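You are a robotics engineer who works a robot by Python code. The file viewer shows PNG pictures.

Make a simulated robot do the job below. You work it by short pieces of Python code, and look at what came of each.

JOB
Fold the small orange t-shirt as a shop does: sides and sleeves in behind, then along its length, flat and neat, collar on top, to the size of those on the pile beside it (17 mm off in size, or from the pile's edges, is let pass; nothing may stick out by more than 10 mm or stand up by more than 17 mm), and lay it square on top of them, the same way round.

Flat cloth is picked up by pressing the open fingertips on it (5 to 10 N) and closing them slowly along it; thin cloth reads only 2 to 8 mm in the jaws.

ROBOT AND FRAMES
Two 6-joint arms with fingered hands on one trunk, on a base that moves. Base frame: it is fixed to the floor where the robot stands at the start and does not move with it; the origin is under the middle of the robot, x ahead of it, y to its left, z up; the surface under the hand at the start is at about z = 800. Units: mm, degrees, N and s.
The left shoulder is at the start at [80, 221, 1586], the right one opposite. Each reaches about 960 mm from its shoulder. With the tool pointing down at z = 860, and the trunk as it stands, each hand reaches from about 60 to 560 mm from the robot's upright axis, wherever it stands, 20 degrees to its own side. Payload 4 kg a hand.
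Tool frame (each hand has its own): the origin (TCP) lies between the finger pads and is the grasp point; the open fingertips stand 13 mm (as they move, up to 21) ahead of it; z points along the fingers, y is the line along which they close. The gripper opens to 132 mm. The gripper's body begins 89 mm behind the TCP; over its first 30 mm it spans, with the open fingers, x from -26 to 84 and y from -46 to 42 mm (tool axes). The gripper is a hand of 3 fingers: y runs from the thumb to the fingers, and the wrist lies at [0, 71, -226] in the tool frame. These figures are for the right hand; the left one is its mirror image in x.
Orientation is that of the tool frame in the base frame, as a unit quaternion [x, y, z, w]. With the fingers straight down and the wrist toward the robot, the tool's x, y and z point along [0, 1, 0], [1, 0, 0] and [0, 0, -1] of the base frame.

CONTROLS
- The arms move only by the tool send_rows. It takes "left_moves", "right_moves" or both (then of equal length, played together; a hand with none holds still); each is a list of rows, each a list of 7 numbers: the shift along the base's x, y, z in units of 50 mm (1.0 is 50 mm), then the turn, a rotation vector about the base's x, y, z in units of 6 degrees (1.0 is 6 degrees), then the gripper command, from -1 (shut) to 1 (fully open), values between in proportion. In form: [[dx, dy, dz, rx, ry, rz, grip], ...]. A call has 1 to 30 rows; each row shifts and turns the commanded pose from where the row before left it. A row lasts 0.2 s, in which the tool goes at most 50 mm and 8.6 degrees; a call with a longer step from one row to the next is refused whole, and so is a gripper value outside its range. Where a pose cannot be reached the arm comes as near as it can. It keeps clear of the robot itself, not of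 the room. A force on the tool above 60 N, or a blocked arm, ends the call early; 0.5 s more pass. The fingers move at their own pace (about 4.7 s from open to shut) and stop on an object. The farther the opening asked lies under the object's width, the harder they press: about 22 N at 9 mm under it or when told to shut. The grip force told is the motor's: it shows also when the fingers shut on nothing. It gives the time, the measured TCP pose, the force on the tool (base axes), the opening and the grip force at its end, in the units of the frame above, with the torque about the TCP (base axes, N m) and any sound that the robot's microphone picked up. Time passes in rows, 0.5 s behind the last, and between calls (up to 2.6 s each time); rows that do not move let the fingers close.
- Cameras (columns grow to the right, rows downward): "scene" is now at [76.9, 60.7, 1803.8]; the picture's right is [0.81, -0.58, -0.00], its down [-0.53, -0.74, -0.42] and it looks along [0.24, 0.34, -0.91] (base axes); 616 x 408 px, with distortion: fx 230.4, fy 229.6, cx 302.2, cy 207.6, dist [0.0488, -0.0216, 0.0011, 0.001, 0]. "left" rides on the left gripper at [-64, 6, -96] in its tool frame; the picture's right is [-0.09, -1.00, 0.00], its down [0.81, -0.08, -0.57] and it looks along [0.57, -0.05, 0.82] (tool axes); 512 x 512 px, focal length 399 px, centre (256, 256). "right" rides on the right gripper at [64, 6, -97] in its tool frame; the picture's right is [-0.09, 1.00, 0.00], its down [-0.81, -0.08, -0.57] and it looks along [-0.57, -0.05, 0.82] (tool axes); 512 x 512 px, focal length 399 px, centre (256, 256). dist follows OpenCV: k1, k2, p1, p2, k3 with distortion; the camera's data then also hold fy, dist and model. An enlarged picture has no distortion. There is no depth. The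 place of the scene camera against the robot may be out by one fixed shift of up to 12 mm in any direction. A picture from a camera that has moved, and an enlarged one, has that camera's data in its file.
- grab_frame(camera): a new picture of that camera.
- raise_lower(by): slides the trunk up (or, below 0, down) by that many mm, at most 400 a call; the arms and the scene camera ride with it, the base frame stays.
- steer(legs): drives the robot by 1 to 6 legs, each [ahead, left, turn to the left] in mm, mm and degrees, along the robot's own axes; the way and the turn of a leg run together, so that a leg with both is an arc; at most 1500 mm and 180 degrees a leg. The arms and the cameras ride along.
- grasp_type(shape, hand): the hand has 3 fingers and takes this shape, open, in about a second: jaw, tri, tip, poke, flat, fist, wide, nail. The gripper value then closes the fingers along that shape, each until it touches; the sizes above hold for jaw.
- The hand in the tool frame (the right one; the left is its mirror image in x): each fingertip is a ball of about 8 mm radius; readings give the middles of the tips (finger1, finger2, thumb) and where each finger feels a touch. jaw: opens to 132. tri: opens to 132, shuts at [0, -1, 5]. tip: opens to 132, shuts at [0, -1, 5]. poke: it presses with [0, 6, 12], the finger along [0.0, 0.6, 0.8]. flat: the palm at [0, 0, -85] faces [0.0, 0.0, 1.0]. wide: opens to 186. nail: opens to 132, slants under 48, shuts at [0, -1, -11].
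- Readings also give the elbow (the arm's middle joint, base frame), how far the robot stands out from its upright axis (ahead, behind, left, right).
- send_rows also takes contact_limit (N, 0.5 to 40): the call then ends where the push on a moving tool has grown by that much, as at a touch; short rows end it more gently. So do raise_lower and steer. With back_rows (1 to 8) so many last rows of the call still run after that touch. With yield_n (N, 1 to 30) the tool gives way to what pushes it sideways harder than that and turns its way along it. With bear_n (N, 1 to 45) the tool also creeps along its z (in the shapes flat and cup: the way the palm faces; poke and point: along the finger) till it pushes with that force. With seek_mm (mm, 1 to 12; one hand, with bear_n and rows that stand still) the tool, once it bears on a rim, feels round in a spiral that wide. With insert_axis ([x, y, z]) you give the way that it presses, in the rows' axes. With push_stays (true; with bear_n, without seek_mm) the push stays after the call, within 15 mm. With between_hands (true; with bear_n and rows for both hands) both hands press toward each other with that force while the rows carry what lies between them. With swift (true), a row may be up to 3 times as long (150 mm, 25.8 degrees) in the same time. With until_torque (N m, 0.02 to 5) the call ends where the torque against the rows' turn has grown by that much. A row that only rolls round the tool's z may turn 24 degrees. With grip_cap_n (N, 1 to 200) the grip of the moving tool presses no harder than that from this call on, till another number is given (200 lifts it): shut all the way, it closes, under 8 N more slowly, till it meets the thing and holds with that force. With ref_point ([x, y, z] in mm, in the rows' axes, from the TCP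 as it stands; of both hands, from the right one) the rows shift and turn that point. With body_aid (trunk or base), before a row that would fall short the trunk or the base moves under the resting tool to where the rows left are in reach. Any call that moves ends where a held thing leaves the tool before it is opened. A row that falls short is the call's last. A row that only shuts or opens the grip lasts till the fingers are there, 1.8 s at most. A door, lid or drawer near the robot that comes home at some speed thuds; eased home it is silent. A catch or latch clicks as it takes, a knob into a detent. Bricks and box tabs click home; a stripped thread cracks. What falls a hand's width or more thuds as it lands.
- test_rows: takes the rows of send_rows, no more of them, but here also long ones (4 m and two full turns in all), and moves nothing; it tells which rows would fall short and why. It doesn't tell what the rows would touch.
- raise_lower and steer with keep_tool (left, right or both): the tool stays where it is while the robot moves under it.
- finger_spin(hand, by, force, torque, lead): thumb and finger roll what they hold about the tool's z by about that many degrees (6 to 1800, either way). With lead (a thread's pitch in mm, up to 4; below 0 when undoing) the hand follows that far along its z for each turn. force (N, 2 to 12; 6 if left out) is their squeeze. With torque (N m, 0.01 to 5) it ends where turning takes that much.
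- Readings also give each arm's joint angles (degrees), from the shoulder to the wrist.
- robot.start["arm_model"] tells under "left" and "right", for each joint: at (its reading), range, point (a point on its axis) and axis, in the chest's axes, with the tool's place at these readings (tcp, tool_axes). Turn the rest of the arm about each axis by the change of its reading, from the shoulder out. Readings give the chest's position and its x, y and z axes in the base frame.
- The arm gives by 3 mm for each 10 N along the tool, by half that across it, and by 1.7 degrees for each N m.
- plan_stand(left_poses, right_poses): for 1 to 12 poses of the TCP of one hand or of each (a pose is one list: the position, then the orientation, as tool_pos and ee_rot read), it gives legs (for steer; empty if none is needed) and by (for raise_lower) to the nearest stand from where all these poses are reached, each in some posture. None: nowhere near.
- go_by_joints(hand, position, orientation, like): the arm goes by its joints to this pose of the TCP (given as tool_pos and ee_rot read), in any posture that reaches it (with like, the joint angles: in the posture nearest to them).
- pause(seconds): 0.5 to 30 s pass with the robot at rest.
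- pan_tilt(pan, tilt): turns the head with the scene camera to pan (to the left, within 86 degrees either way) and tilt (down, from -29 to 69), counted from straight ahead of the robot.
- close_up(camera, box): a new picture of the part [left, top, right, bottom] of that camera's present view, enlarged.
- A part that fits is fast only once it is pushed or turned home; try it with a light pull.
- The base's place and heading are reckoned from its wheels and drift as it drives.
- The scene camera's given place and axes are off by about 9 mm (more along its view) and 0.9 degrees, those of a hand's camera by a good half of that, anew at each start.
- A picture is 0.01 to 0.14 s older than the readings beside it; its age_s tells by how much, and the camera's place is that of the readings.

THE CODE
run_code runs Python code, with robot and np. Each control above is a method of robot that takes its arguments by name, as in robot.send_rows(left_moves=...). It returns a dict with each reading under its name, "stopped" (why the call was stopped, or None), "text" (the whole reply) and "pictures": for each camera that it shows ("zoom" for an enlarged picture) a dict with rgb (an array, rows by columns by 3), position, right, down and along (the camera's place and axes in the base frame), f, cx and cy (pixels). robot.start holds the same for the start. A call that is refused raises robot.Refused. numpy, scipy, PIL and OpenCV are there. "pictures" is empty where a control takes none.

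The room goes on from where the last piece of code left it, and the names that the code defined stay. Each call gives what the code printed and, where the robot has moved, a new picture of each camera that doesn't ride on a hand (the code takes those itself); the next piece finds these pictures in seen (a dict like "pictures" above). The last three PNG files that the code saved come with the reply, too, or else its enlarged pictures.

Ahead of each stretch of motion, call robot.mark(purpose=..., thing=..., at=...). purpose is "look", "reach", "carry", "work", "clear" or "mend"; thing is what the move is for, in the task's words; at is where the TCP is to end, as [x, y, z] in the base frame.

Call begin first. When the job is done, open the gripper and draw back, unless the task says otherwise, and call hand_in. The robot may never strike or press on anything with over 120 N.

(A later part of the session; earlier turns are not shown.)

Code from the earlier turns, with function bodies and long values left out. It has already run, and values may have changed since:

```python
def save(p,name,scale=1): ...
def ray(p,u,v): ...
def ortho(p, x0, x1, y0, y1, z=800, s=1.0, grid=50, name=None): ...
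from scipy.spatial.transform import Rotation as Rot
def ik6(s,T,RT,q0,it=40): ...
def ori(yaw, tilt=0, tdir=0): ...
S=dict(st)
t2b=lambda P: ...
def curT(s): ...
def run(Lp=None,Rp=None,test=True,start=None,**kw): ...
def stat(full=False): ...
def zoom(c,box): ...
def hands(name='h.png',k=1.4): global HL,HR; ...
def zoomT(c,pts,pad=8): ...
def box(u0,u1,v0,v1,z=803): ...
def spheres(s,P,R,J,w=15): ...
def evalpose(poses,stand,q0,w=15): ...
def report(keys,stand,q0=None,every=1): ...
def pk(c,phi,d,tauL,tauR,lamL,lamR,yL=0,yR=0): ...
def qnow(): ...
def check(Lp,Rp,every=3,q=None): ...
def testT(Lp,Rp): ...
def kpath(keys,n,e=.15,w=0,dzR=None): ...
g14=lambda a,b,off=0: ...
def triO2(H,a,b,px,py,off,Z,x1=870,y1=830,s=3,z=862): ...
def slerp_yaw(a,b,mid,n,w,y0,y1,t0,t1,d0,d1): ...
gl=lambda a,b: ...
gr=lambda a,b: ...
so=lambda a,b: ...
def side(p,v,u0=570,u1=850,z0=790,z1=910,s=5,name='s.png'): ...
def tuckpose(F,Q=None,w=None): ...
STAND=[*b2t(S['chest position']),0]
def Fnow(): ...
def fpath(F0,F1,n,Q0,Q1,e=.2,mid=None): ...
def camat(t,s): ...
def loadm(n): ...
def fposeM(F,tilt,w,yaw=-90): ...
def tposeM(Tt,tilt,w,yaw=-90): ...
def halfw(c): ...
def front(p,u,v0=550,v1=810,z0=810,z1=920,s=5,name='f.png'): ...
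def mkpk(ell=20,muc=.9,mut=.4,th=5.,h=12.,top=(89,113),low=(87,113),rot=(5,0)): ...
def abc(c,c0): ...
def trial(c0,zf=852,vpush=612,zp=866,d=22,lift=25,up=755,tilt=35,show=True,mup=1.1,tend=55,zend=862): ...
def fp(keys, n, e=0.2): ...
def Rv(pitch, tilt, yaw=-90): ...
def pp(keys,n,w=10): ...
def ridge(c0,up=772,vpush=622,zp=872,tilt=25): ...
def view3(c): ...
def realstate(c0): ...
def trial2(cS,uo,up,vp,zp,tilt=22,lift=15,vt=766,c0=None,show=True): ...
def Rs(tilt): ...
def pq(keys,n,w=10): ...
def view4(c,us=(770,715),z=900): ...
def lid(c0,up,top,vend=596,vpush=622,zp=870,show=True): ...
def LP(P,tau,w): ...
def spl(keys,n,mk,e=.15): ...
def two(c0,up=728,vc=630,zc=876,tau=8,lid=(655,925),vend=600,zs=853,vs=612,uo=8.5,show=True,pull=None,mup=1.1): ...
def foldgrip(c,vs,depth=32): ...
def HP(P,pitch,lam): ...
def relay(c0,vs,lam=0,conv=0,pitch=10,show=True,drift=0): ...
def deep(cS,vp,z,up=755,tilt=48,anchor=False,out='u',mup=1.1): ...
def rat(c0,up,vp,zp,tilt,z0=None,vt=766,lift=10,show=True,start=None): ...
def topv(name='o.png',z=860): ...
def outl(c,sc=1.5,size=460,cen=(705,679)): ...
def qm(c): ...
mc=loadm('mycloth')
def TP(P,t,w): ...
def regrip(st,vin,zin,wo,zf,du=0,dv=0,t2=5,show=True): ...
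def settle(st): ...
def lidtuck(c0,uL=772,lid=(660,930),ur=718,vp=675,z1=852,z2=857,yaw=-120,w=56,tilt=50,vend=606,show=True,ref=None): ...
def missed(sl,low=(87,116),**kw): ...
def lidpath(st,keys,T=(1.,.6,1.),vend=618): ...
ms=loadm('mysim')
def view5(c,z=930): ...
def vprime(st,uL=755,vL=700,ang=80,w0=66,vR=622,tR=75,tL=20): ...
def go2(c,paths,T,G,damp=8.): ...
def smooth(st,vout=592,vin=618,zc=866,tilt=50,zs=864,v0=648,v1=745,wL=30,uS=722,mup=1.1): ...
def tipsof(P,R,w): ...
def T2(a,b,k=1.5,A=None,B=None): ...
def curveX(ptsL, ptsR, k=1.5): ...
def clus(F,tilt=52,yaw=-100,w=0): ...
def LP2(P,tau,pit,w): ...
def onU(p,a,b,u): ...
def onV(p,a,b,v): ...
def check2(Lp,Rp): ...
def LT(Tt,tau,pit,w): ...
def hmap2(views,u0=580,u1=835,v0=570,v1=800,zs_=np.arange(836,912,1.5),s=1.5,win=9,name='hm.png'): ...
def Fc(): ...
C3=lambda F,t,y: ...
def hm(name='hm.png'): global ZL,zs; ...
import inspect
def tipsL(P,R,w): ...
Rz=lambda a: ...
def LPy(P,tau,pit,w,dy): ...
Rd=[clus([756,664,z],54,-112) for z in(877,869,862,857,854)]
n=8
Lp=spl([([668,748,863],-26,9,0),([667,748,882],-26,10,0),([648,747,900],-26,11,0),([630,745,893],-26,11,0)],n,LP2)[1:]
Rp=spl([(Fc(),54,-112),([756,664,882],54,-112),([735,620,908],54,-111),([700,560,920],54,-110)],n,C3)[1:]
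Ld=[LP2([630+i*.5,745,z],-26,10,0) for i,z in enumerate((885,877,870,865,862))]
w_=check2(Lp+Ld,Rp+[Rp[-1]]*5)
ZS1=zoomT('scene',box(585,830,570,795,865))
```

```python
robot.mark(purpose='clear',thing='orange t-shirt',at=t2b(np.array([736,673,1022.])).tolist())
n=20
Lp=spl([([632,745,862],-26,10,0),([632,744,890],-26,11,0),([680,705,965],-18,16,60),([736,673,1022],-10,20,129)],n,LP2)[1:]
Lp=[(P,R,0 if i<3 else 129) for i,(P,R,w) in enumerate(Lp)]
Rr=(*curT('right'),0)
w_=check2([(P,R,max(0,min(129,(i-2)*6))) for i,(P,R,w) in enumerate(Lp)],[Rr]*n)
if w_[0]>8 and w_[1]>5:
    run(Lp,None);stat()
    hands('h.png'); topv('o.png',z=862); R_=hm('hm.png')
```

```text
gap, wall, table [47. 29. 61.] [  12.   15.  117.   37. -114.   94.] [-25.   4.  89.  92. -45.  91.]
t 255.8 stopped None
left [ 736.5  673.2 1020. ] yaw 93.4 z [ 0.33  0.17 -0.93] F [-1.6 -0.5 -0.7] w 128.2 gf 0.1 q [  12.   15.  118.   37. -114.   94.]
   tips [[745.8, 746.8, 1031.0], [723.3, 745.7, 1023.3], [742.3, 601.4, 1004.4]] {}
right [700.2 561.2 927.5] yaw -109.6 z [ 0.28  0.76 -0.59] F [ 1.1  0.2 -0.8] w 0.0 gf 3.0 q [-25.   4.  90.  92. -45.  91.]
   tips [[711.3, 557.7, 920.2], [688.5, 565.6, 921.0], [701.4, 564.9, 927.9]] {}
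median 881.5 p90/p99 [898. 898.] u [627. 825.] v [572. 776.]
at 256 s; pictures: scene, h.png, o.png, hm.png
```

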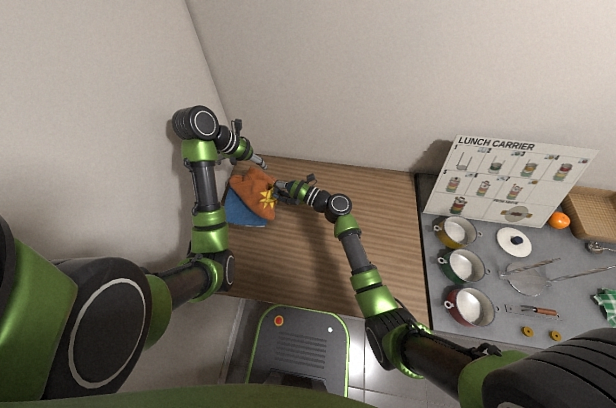

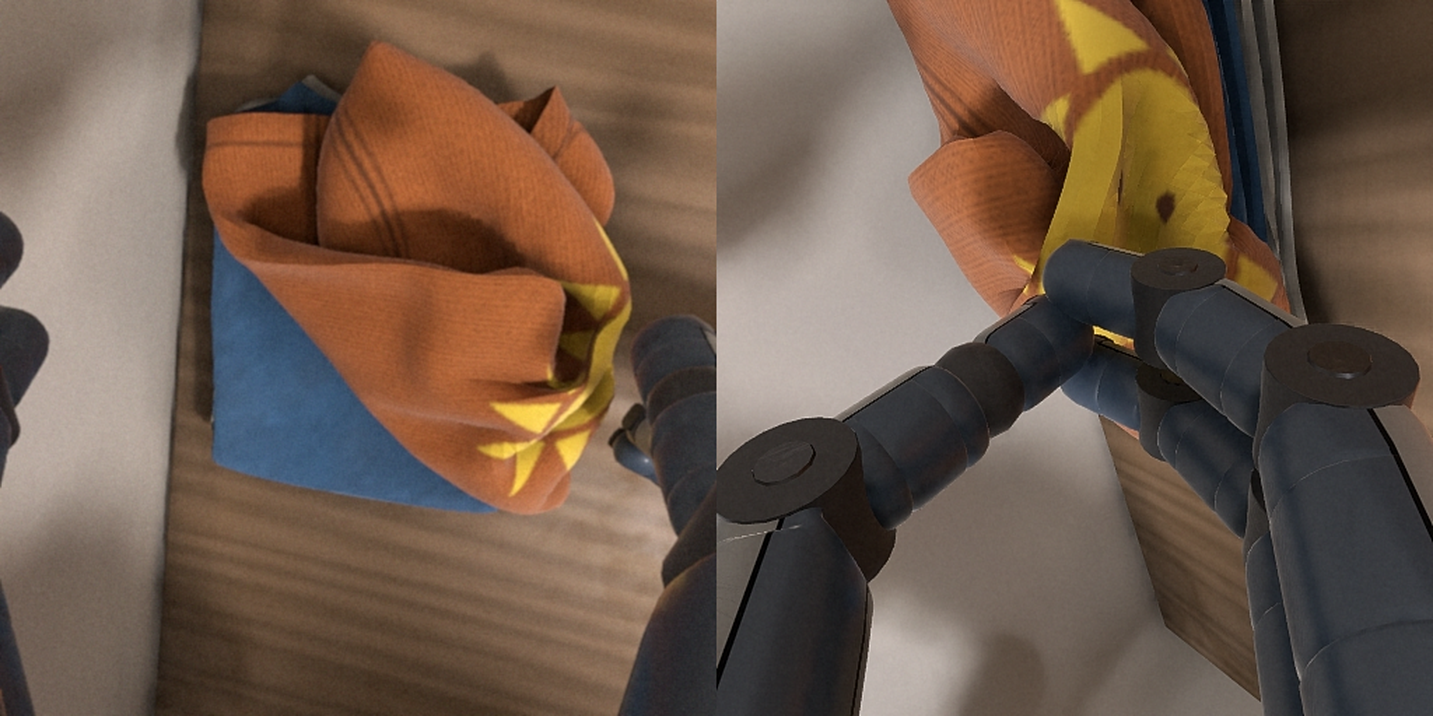

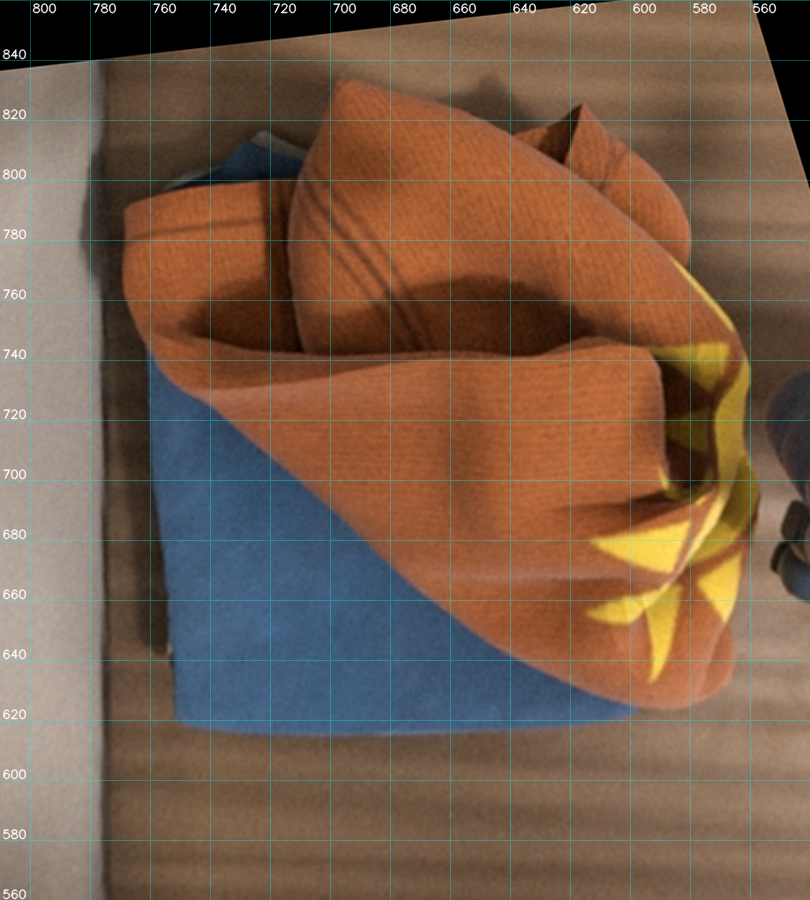

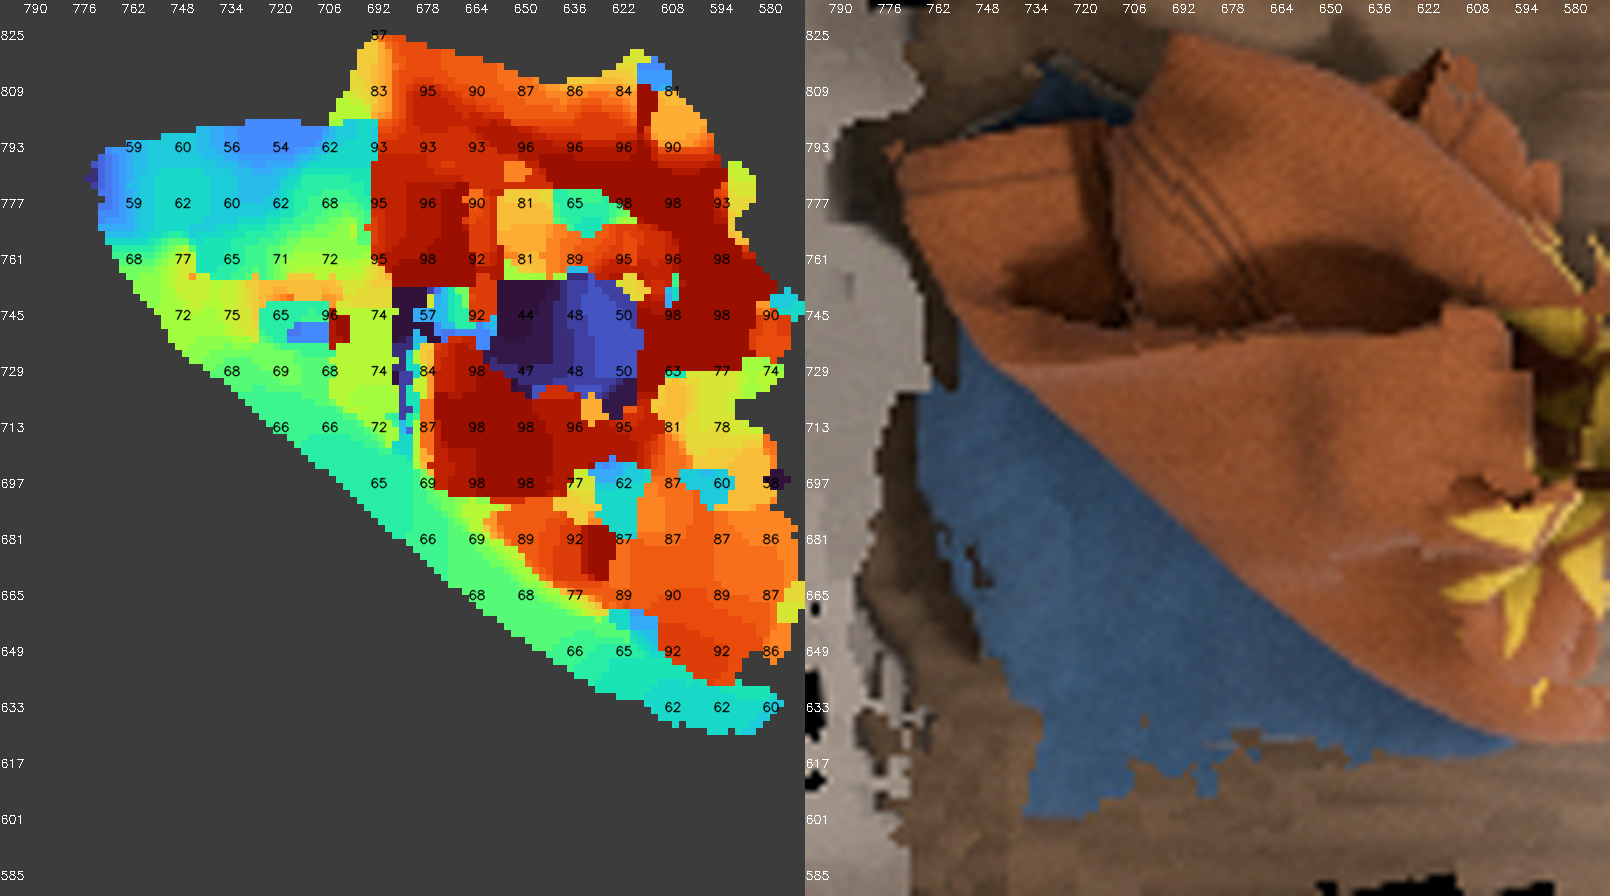

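```python
robot.mark(purpose='mend',thing='orange t-shirt: corner flipped over',at=t2b(np.array([740,615,920.])).tolist())
ZL=zoomT('left',box(590,850,550,790,880));ZS=zoomT('scene',box(590,850,550,790,880));ZR=zoom('right',[100,0,460,360])
save(ZL,'l.png',1.7);save(ZS,'s.png',1.8);save(ZR,'r.png',1.7)
print(ZL['rgb'].shape,ZS['rgb'].shape,ZR['rgb'].shape)
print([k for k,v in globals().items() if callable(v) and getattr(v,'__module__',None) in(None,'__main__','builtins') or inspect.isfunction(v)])
```

```text
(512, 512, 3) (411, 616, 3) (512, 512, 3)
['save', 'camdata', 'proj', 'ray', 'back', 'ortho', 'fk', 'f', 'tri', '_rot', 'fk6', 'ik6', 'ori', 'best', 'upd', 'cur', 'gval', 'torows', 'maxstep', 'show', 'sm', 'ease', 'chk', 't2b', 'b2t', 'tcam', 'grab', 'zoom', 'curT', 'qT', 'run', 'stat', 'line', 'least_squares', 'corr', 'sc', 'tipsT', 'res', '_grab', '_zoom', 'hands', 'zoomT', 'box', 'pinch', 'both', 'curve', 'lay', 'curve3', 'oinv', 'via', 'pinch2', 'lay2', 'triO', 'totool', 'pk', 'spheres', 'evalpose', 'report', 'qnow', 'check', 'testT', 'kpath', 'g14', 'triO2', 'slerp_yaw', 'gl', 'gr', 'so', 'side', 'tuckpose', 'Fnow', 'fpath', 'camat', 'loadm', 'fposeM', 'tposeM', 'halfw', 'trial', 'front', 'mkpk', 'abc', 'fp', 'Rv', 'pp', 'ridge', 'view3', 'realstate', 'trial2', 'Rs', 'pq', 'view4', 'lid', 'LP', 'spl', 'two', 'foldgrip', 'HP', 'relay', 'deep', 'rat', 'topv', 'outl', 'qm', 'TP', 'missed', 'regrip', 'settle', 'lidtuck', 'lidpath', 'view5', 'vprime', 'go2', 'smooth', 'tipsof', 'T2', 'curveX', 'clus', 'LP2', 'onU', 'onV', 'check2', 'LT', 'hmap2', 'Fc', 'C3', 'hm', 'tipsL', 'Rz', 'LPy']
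at 256 s; pictures: l.png, s.png, r.png
```

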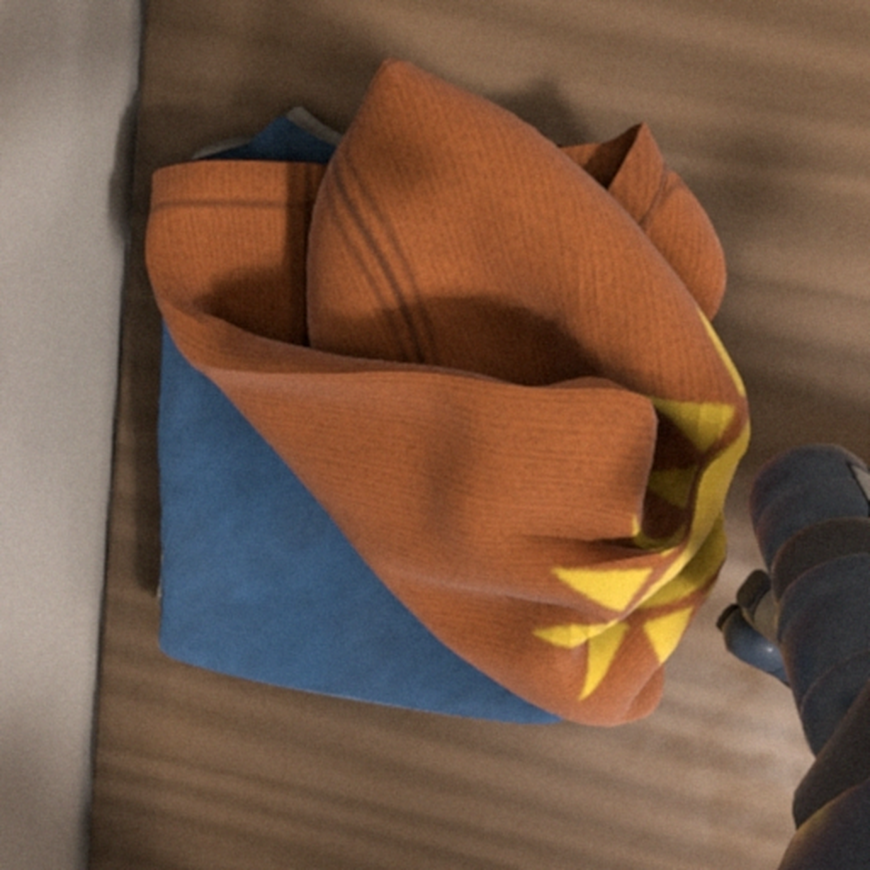

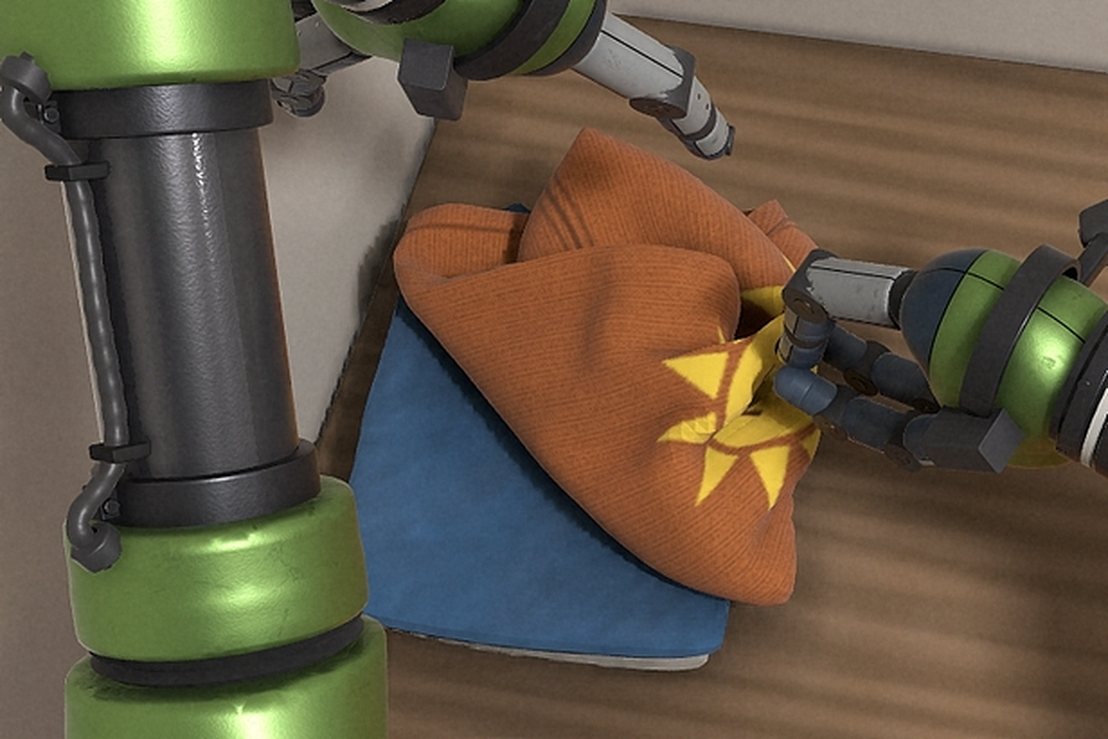

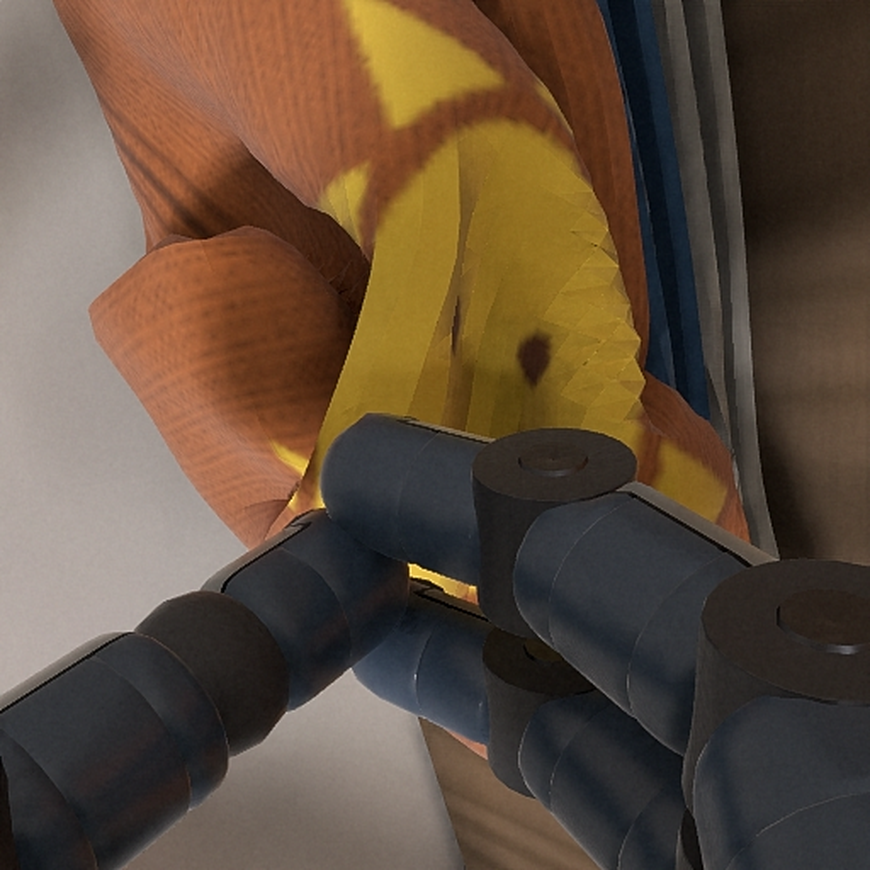

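```python
def tri3(obs):
    A=np.zeros((3,3));b=np.zeros(3);rs=[]
    for p,uv in obs:
        d=np.asarray(ray(p,*uv) if len(inspect.signature(ray).parameters)==3 else ray(p,uv),float).ravel();d/=np.linalg.norm(d);o=np.asarray(p['position'],float);M=np.eye(3)-np.outer(d,d);A+=M;b+=M@o;rs.append((o,M))
    X=np.linalg.solve(A,b);return X.round(1),[round(float(np.linalg.norm(M@(X-o))),1) for o,M in rs]
l=lambda x,y:(ZL,(x/1.7,y/1.7));s_=lambda x,y:(ZS,(x/1.8,y/1.8));r_=lambda x,y:(ZR,(x/1.7,y/1.7))
for nm,o in dict(A=[l(395,60),s_(585,129)],B=[l(652,402),s_(735,265)],B2=[l(652,402),r_(235,228)],B3=[l(655,440),r_(92,312)],C=[l(555,570),s_(664,360)],D=[l(535,633),s_(657,440)],E=[l(582,700),s_(697,506)],F=[l(660,665),s_(770,510)],G=[l(643,125),s_(775,200)],H=[l(153,172),s_(412,215)],dim=[l(455,470),s_(600,310)],nr=[l(640,718),s_(785,600)],tip=[l(634,520),s_(720,330),r_(277,445)]).items(): print(nm,tri3(o))
```

```text
A (array([825.5, 690.9, 889.7]), [0.5, 0.5])
B (array([747.4, 604.6, 913.6]), [1.6, 1.6])
B2 (array([747.2, 604.4, 907.6]), [1.1, 1.1])
B3 (array([740.7, 607.7, 932.6]), [1.8, 1.8])
C (array([696.9, 621.1, 916.8]), [0.6, 0.6])
D (array([670.1, 619.9, 899.4]), [0.3, 0.3])
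E (array([647.2, 599.2, 891.6]), [0.2, 0.2])
F (array([657.7, 573.2, 876.2]), [0.1, 0.1])
G (array([828.8, 612.1, 847.7]), [1.5, 1.5])
H (array([791.1, 770. , 855.7]), [0.7, 0.7])
dim (array([719.1, 653.6, 912.3]), [0.4, 0.4])
nr (array([627.5, 565.4, 854.3]), [2.4, 2.4])
tip (array([715.3, 602.6, 913.8]), [1.4, 1.0, 0.7])
at 256 s; pictures: none, as the robot has not moved
```

```python
R_=hmap2([ZL,ZS],u0=590,u1=845,v0=555,v1=790,zs_=np.arange(838,945,1.5),name='hm.png')
ortho(ZL,600,850,550,790,z=915,s=3.5,grid=20,name='o.png')
```

```text
median 895.0 p90/p99 [919. 937.] u [625. 825.] v [564. 776.]
at 256 s; pictures: hm.png, o.png
```

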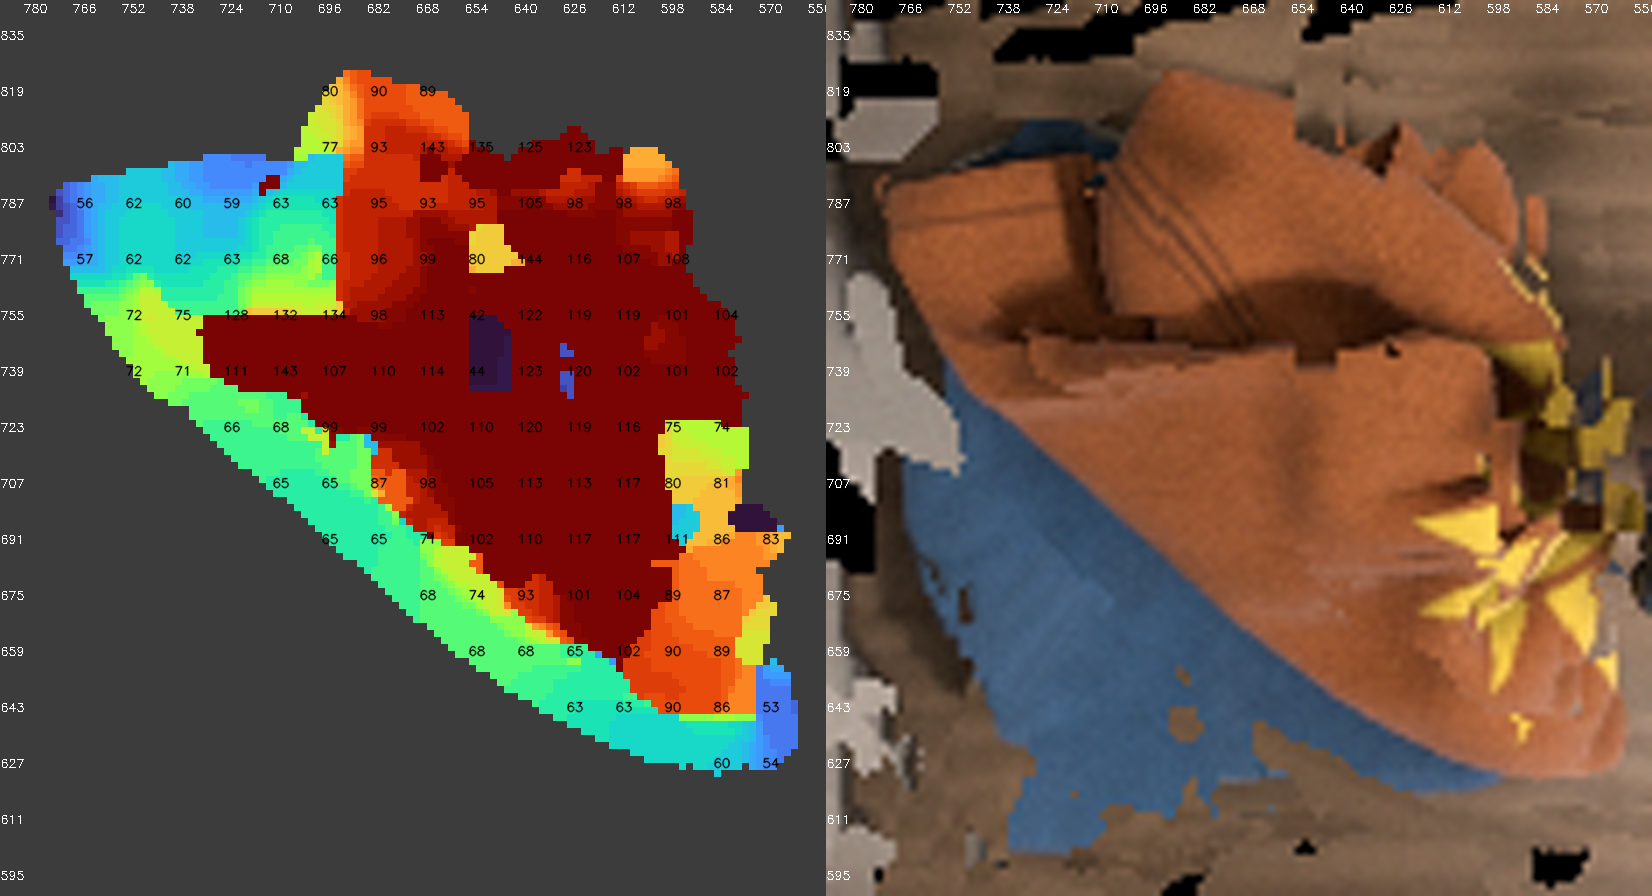

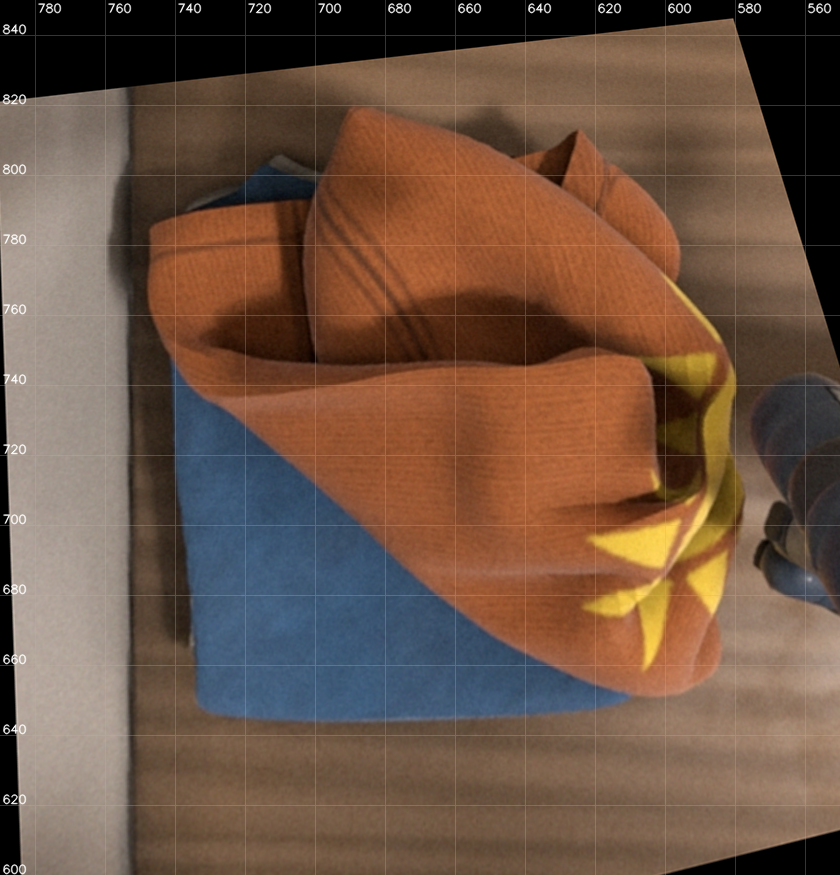

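```python
import os,glob
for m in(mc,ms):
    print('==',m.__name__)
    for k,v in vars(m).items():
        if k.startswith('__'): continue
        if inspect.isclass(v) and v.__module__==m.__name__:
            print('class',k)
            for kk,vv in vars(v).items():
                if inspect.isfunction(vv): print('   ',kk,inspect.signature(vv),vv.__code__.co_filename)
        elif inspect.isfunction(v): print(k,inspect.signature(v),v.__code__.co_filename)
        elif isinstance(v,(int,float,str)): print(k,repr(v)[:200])
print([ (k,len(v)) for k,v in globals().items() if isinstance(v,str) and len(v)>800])
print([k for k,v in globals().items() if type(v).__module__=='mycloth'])
print(os.listdir('.')[:80],os.cpu_count())
```

```text
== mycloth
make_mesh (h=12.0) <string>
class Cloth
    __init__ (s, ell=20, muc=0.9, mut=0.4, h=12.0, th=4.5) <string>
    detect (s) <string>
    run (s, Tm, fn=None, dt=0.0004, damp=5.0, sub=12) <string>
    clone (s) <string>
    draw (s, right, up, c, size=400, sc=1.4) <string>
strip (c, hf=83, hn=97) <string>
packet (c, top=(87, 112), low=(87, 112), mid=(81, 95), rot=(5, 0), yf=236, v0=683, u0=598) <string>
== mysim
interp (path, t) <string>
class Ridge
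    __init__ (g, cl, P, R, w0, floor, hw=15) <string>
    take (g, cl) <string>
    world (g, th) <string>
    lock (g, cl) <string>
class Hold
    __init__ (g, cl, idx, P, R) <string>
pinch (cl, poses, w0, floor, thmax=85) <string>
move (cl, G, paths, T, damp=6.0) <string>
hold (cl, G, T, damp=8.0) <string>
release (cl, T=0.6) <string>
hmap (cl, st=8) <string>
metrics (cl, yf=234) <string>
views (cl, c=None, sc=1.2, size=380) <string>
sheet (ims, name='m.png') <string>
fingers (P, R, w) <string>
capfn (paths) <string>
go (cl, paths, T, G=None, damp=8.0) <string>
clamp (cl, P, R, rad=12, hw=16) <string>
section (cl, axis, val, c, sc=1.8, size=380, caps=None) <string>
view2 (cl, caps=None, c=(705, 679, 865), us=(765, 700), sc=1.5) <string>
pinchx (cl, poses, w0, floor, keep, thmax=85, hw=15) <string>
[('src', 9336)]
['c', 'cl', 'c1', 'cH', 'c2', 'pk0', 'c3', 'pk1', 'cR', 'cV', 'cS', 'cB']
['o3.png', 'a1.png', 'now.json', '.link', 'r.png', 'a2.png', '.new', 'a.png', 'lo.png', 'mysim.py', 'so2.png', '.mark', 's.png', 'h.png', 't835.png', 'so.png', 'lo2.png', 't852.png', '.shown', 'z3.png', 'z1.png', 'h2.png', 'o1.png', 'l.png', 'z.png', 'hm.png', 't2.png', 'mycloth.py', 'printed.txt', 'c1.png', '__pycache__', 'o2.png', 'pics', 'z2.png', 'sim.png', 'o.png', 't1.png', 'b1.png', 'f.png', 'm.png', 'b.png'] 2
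at 256 s; pictures: none, as the robot has not moved
```

```python
import time,copy
t0=time.time()
base=mc.Cloth(ell=22,muc=.8,mut=.5,th=4.5,h=12.);mc.packet(base,top=(90,94),low=(84,92),mid=(86,92),rot=(0,0),yf=238,v0=683,u0=598);base.run(.3,damp=80);base.run(.4,damp=12)
print(ms.metrics(base),time.time()-t0,base.n,base.M.min(0),base.M.max(0))
def V6(c,z=900):
    cc=np.array([705,679,z*1.]);return np.vstack([c.draw([0,-1,0],[1,0,0],cc,380,1.2),c.draw([0,-1,0],[0.3,0,1],cc,380,1.2)[70:310],ms.section(c,0,750,cc,1.3),ms.section(c,0,680,cc,1.3)])
def mishap(c0,end=(742,601,1004),layers=1,rad=10):
    c=c0.clone();m=(np.hypot(c.x[:,0]-628,c.x[:,1]-745)<rad)
    if layers==1: m&=(c.M[:,1]<238)&(abs(c.M[:,0])<80)
    idx=np.nonzero(m)[0];x0=c.x[idx].copy()
    K=np.array([[632,743,866],[632,742,890],[660,705,935],[690,665,965],[720,625,990],end],float)-[632,743,866]
    c.run(1.3,lambda t:(idx,x0+np.array([np.interp(t,np.linspace(0,1,len(K)),K[:,k]) for k in range(3)])),damp=8)
    im=V6(c,930);c.run(.7,damp=6);return c,im
ims=[V6(base)]
m1,im=mishap(base);ims+=[im,V6(m1)];print(time.time()-t0)
ms.sheet(ims)
```

```text
u [600 830] v [589 767] W 178 zmed 859 zmax 870 top [589 767] fold [592 766] hem [591 766] 2.3196864128112793 1311 [-253.    2.] [253. 446.]
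7.725595712661743
at 256 s; pictures: m.png
```

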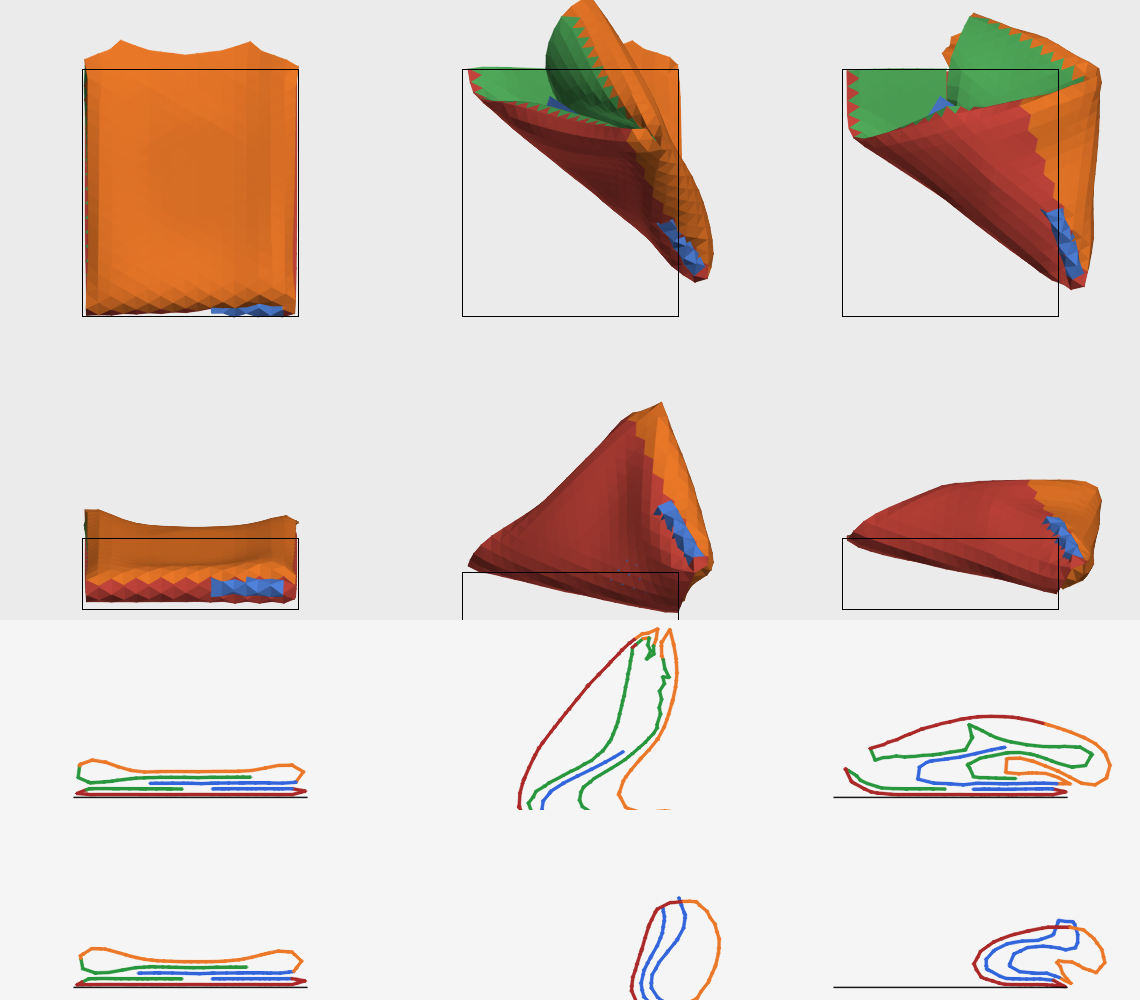

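```python
def mishap(c0,K,rad=10,T=1.3,pt=(628,745)):
    c=c0.clone();m=(np.hypot(c.x[:,0]-pt[0],c.x[:,1]-pt[1])<rad)&(c.M[:,1]<238)&(abs(c.M[:,0])<80)
    idx=np.nonzero(m)[0];x0=c.x[idx].copy();K=np.array(K,float)-K[0]
    c.run(T,lambda t:(idx,x0+np.array([np.interp(t,np.linspace(0,1,len(K)),K[:,k]) for k in range(3)])),damp=8)
    c.run(.7,damp=6);return c
iB=np.argmin(np.hypot(base.M[:,0]-84,base.M[:,1]-238));iA=np.argmin(np.linalg.norm(base.x-[803,767,858],axis=1)+1000*(base.M[:,1]>100))
print(base.x[iB],base.x[iA],base.M[iA])
ims=[];MS=[]
for K in([[632,743,866],[632,742,890],[660,705,935],[690,665,960],[715,630,965]],[[632,743,866],[632,742,890],[660,705,930],[690,660,945],[722,605,935]],[[632,743,866],[632,742,890],[665,700,940],[700,655,975],[725,620,985],[725,610,945]]):
    m=mishap(base,K);MS.append(m);ims.append(V6(m));print(m.x[iB].round(),m.x[iA].round())
ms.sheet(ims)
```

```text
[601.46571302 765.28719813 849.13985052] [798.66808341 764.17207217 861.57213529] [83.136 36.   ]
[601. 765. 848.] [797. 765. 863.]
[601. 765. 849.] [798. 766. 860.]
[670. 731. 882.] [808. 683. 867.]
at 256 s; pictures: m.png
```

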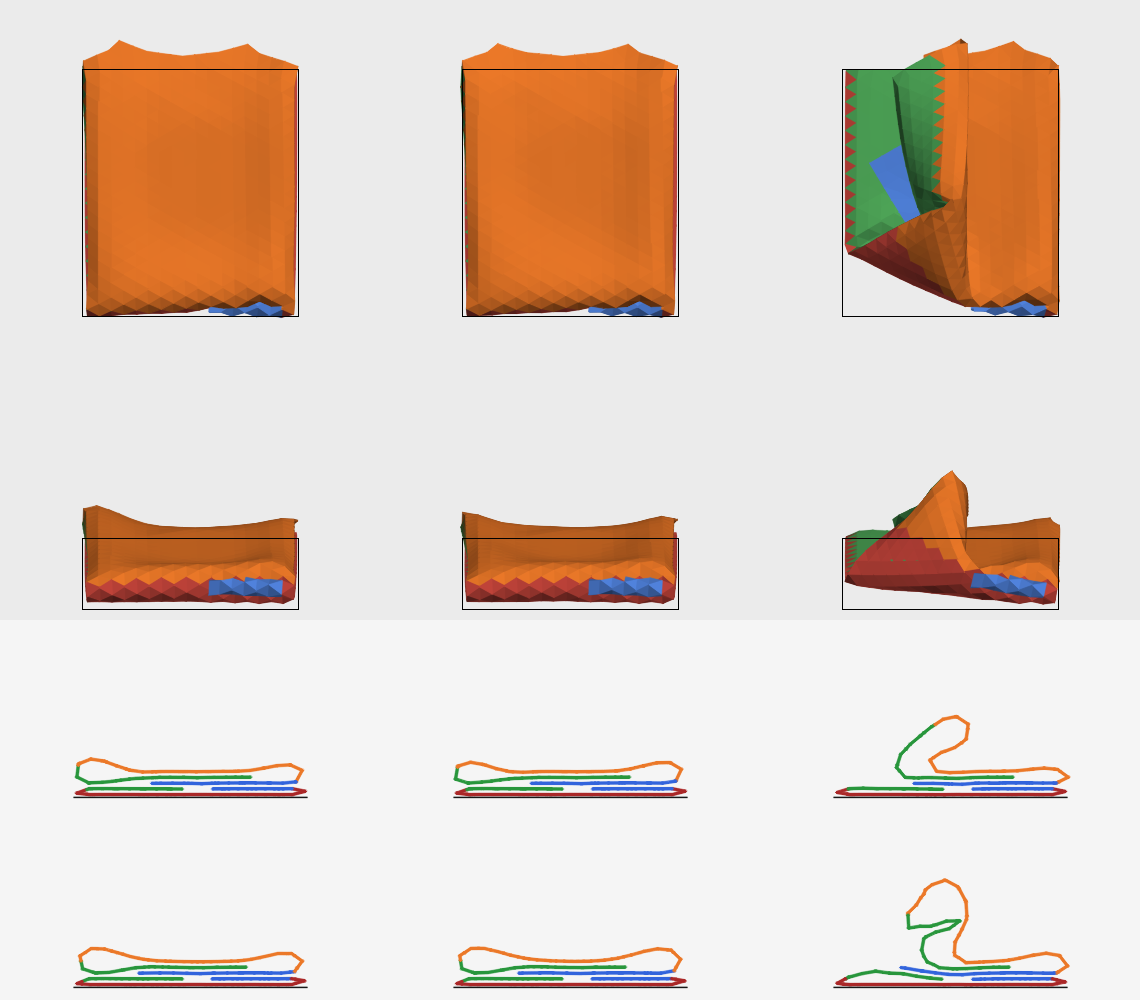

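```python
m2=mishap(base,[[632,743,866],[632,742,890],[660,705,935],[690,665,965],[715,625,985],[730,598,985]])
print(m2.x[iB].round(),m2.x[iA].round(),m1.x[iB].round(),m1.x[iA].round())
def carry(c0,sel,end,top,rotv,T=1.4,rel=.6,snap=None):
    c=c0.clone();idx=np.nonzero(sel)[0];P=c.x[idx].mean(0);loc=c.x[idx]-P;end=np.array(end,float)
    def fn(t):
        k=.5-.5*np.cos(np.pi*t);Q=P+(end-P)*k;Q[2]+=top*np.sin(np.pi*k);return idx,Q+loc@Rot.from_rotvec(np.radians(rotv)*k).as_matrix().T
    c.run(T,fn,damp=8);im=V6(c,890)
    ms.release(c,rel);return c,im
ims=[V6(m2)]
sel=np.linalg.norm(base.x-[612,755,848],axis=1)<17
d_=np.array([.57,.82,0])
for rv in(np.zeros(3),-d_*90,-d_*150):
    c,im=carry(m2,sel,(612,758,868),45,rv);ims+=[V6(c)];print(ms.metrics(c))
ms.sheet(ims)
```

```text
[759. 652. 886.] [846. 644. 830.] [778. 630. 888.] [847. 646. 819.]
u [563 789] v [619 799] W 180 zmed 858 zmax 900 top [619 780] fold [627 782] hem [621 792]
u [586 812] v [599 791] W 192 zmed 859 zmax 882 top [609 791] fold [606 778] hem [599 776]
u [579 809] v [590 797] W 208 zmed 857 zmax 877 top [613 797] fold [599 771] hem [590 766]
at 256 s; pictures: m.png
```

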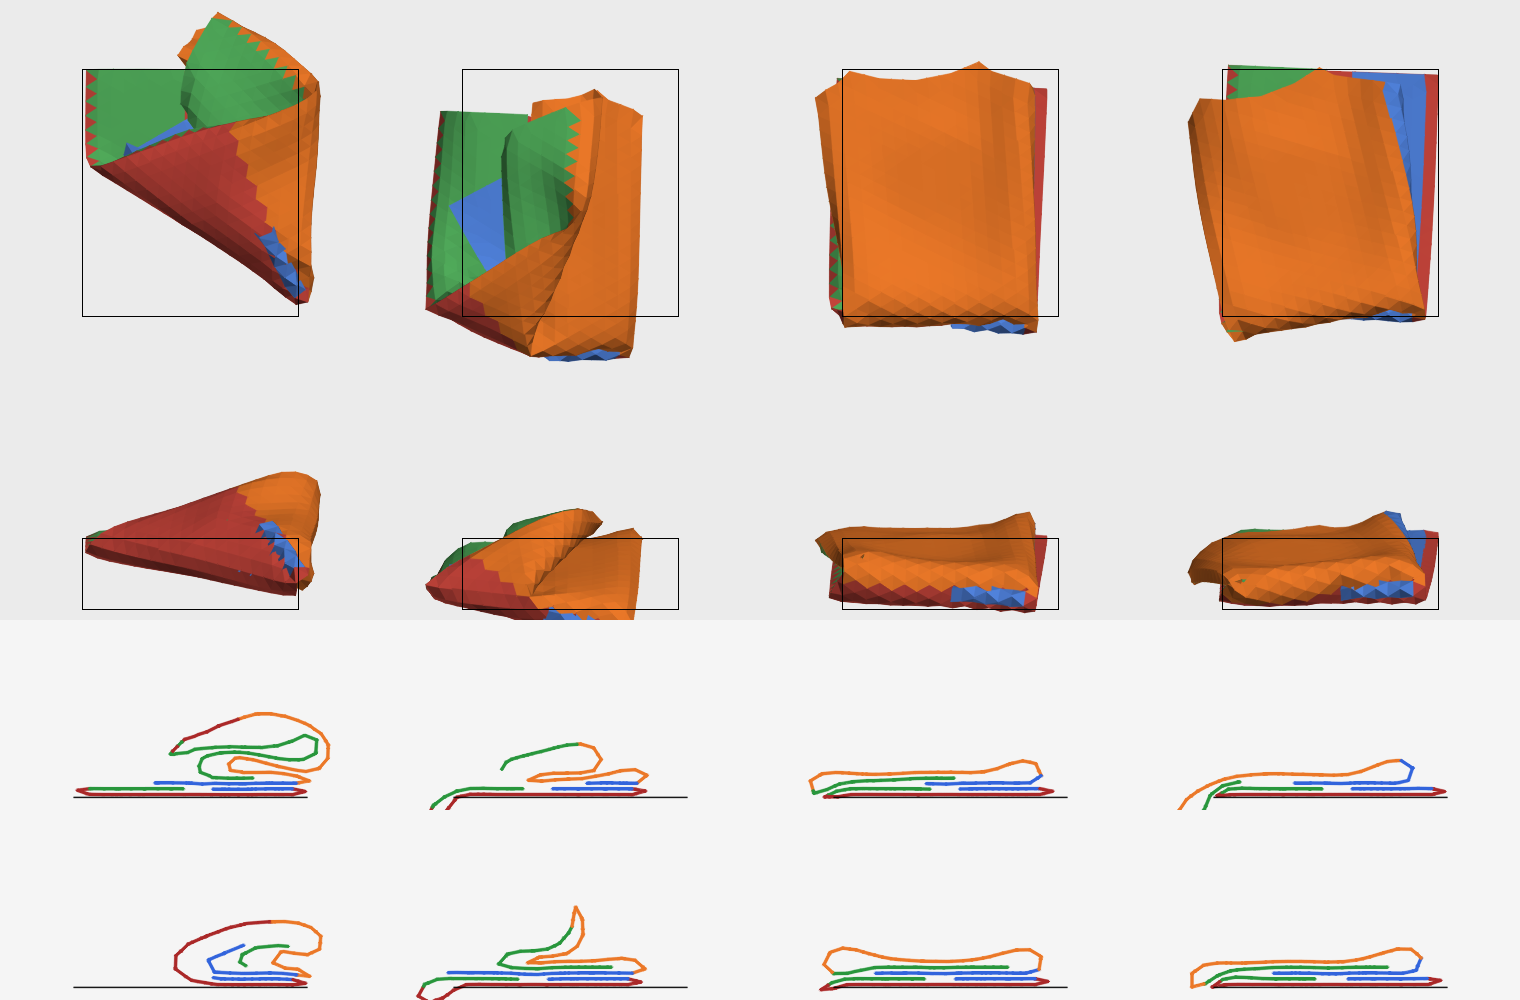

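```python
print(STAND, S.get('chest'), [k for k in S.keys()])
am=robot.start['arm_model']['right'];print([ (j['range']) for j in am['joints']] if isinstance(am,dict) and 'joints' in am else am.keys())
Lw=LP2([815,690,1010],-12,18,110)
def ev(Rp,Lp=Lw):
    q=qnow();ch=np.array(STAND[:3],float);sp_=[];o=[]
    for s,(P,R,w),qq in zip(('left','right'),(Lp,Rp),q):
        qq,e,J=ik6(s,P-ch,R,qq,150);o.append((qq.round(),round(float(e),1)));sp_.append(spheres(s,P,R,J+ch,max(w,8)))
    D=np.linalg.norm(sp_[0][0][:,None]-sp_[1][0][None],axis=2)-sp_[0][1][:,None]-sp_[1][1][None]
    return o,round(D.min()),round((802-sp_[1][0][:,1]-sp_[1][1]).min())
for yaw in(-90,-100,-110):
    print('start',yaw,ev((np.array([733,625,925.]),ori(yaw,58,yaw+180),50)))
for yaw,tilt,td in[(-30,30,60),(-20,40,50),(-15,45,40),(-10,45,30),(-5,50,25),(-20,45,45),(-30,45,50),(0,45,35)]:
    R=ori(yaw,tilt,td);print(yaw,tilt,td,'x',R[:,0].round(2),'y',R[:,1].round(2),ev((np.array([618,748,872.]),R,12)))
```

```text
[np.float64(176.5523113914169), np.float64(399.0958297731864), np.float64(1390.8), 0] None ['stopped', 'text', 'time_s', 'left_tool_pos', 'left_ee_rot', 'left_force', 'left_moment', 'left_grip_width', 'left_gripper_force', 'left_shape', 'left_fingertips', 'left_joint angles', 'left_elbow', 'right_tool_pos', 'right_ee_rot', 'right_force', 'right_moment', 'right_grip_width', 'right_gripper_force', 'right_shape', 'right_fingertips', 'right_joint angles', 'right_elbow', "left joints allow a turn about the tool's z of", 'trunk travel left (down, up)', 'robot x, y, heading', 'stands out', 'chest position', 'chest axes', 'head pan, tilt', 'pictures']
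dict_keys(['at', 'range', 'point', 'axis', 'slides', 'tcp', 'tool_axes'])
start -90 ([(array([  11.,   26.,   99.,   33., -109.,   90.]), 0.1), (array([-25.,  25.,  57., 102., -67.,  78.]), 0.0)], 56, 149)
start -100 ([(array([  11.,   26.,   99.,   33., -109.,   90.]), 0.1), (array([-27.,  19.,  67., 103., -54.,  79.]), 0.0)], 60, 149)
start -110 ([(array([  11.,   26.,   99.,   33., -109.,   90.]), 0.1), (array([-30.,  14.,  74., 105., -41.,  77.]), 0.0)], 61, 150)
-30 30 60 x [0.43 0.75 0.5 ] y [ 0.87 -0.5   0.  ] ([(array([  11.,   26.,   99.,   33., -109.,   90.]), 0.1), (array([-50.,  32.,  60.,  46., -76.,  64.]), 0.0)], -2, 30)
-20 40 50 x [0.2  0.77 0.6 ] y [ 0.89 -0.4   0.22] ([(array([  11.,   26.,   99.,   33., -109.,   90.]), 0.1), (array([-52.,  27.,  67.,  38., -73.,  54.]), 0.1)], -10, 34)
-15 45 40 x [0.08 0.81 0.58] y [ 0.84 -0.37  0.41] ([(array([  11.,   26.,   99.,   33., -109.,   90.]), 0.1), (array([-56.,  25.,  70.,  27., -70.,  54.]), 0.2)], -31, 27)
-10 45 30 x [0.01 0.89 0.45] y [ 0.79 -0.29  0.54] ([(array([  11.,   26.,   99.,   33., -109.,   90.]), 0.1), (array([-59.,  27.,  68.,  16., -73.,  57.]), 0.0)], -60, 11)
-5 50 25 x [-0.07  0.92  0.38] y [ 0.72 -0.22  0.66] ([(array([  11.,   26.,   99.,   33., -109.,   90.]), 0.1), (array([-62.,  27.,  67.,   7., -72.,  57.]), 0.1)], -74, 6)
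-20 45 45 x [0.15 0.75 0.64] y [ 0.85 -0.43  0.3 ] ([(array([  11.,   26.,   99.,   33., -109.,   90.]), 0.1), (array([-54.,  24.,  70.,  34., -68.,  54.]), 0.1)], -13, 36)
-30 45 50 x [0.31 0.65 0.7 ] y [ 0.83 -0.54  0.12] ([(array([  11.,   26.,   99.,   33., -109.,   90.]), 0.1), (array([-52.,  23.,  70.,  44., -63.,  56.]), 0.0)], 10, 37)
0 45 35 x [-0.14  0.9   0.41] y [ 0.8  -0.14  0.58] ([(array([  11.,   26.,   99.,   33., -109.,   90.]), 0.1), (array([-58.,  28.,  67.,  16., -78.,  48.]), 0.0)], -60, 15)
at 256 s; pictures: none, as the robot has not moved
```

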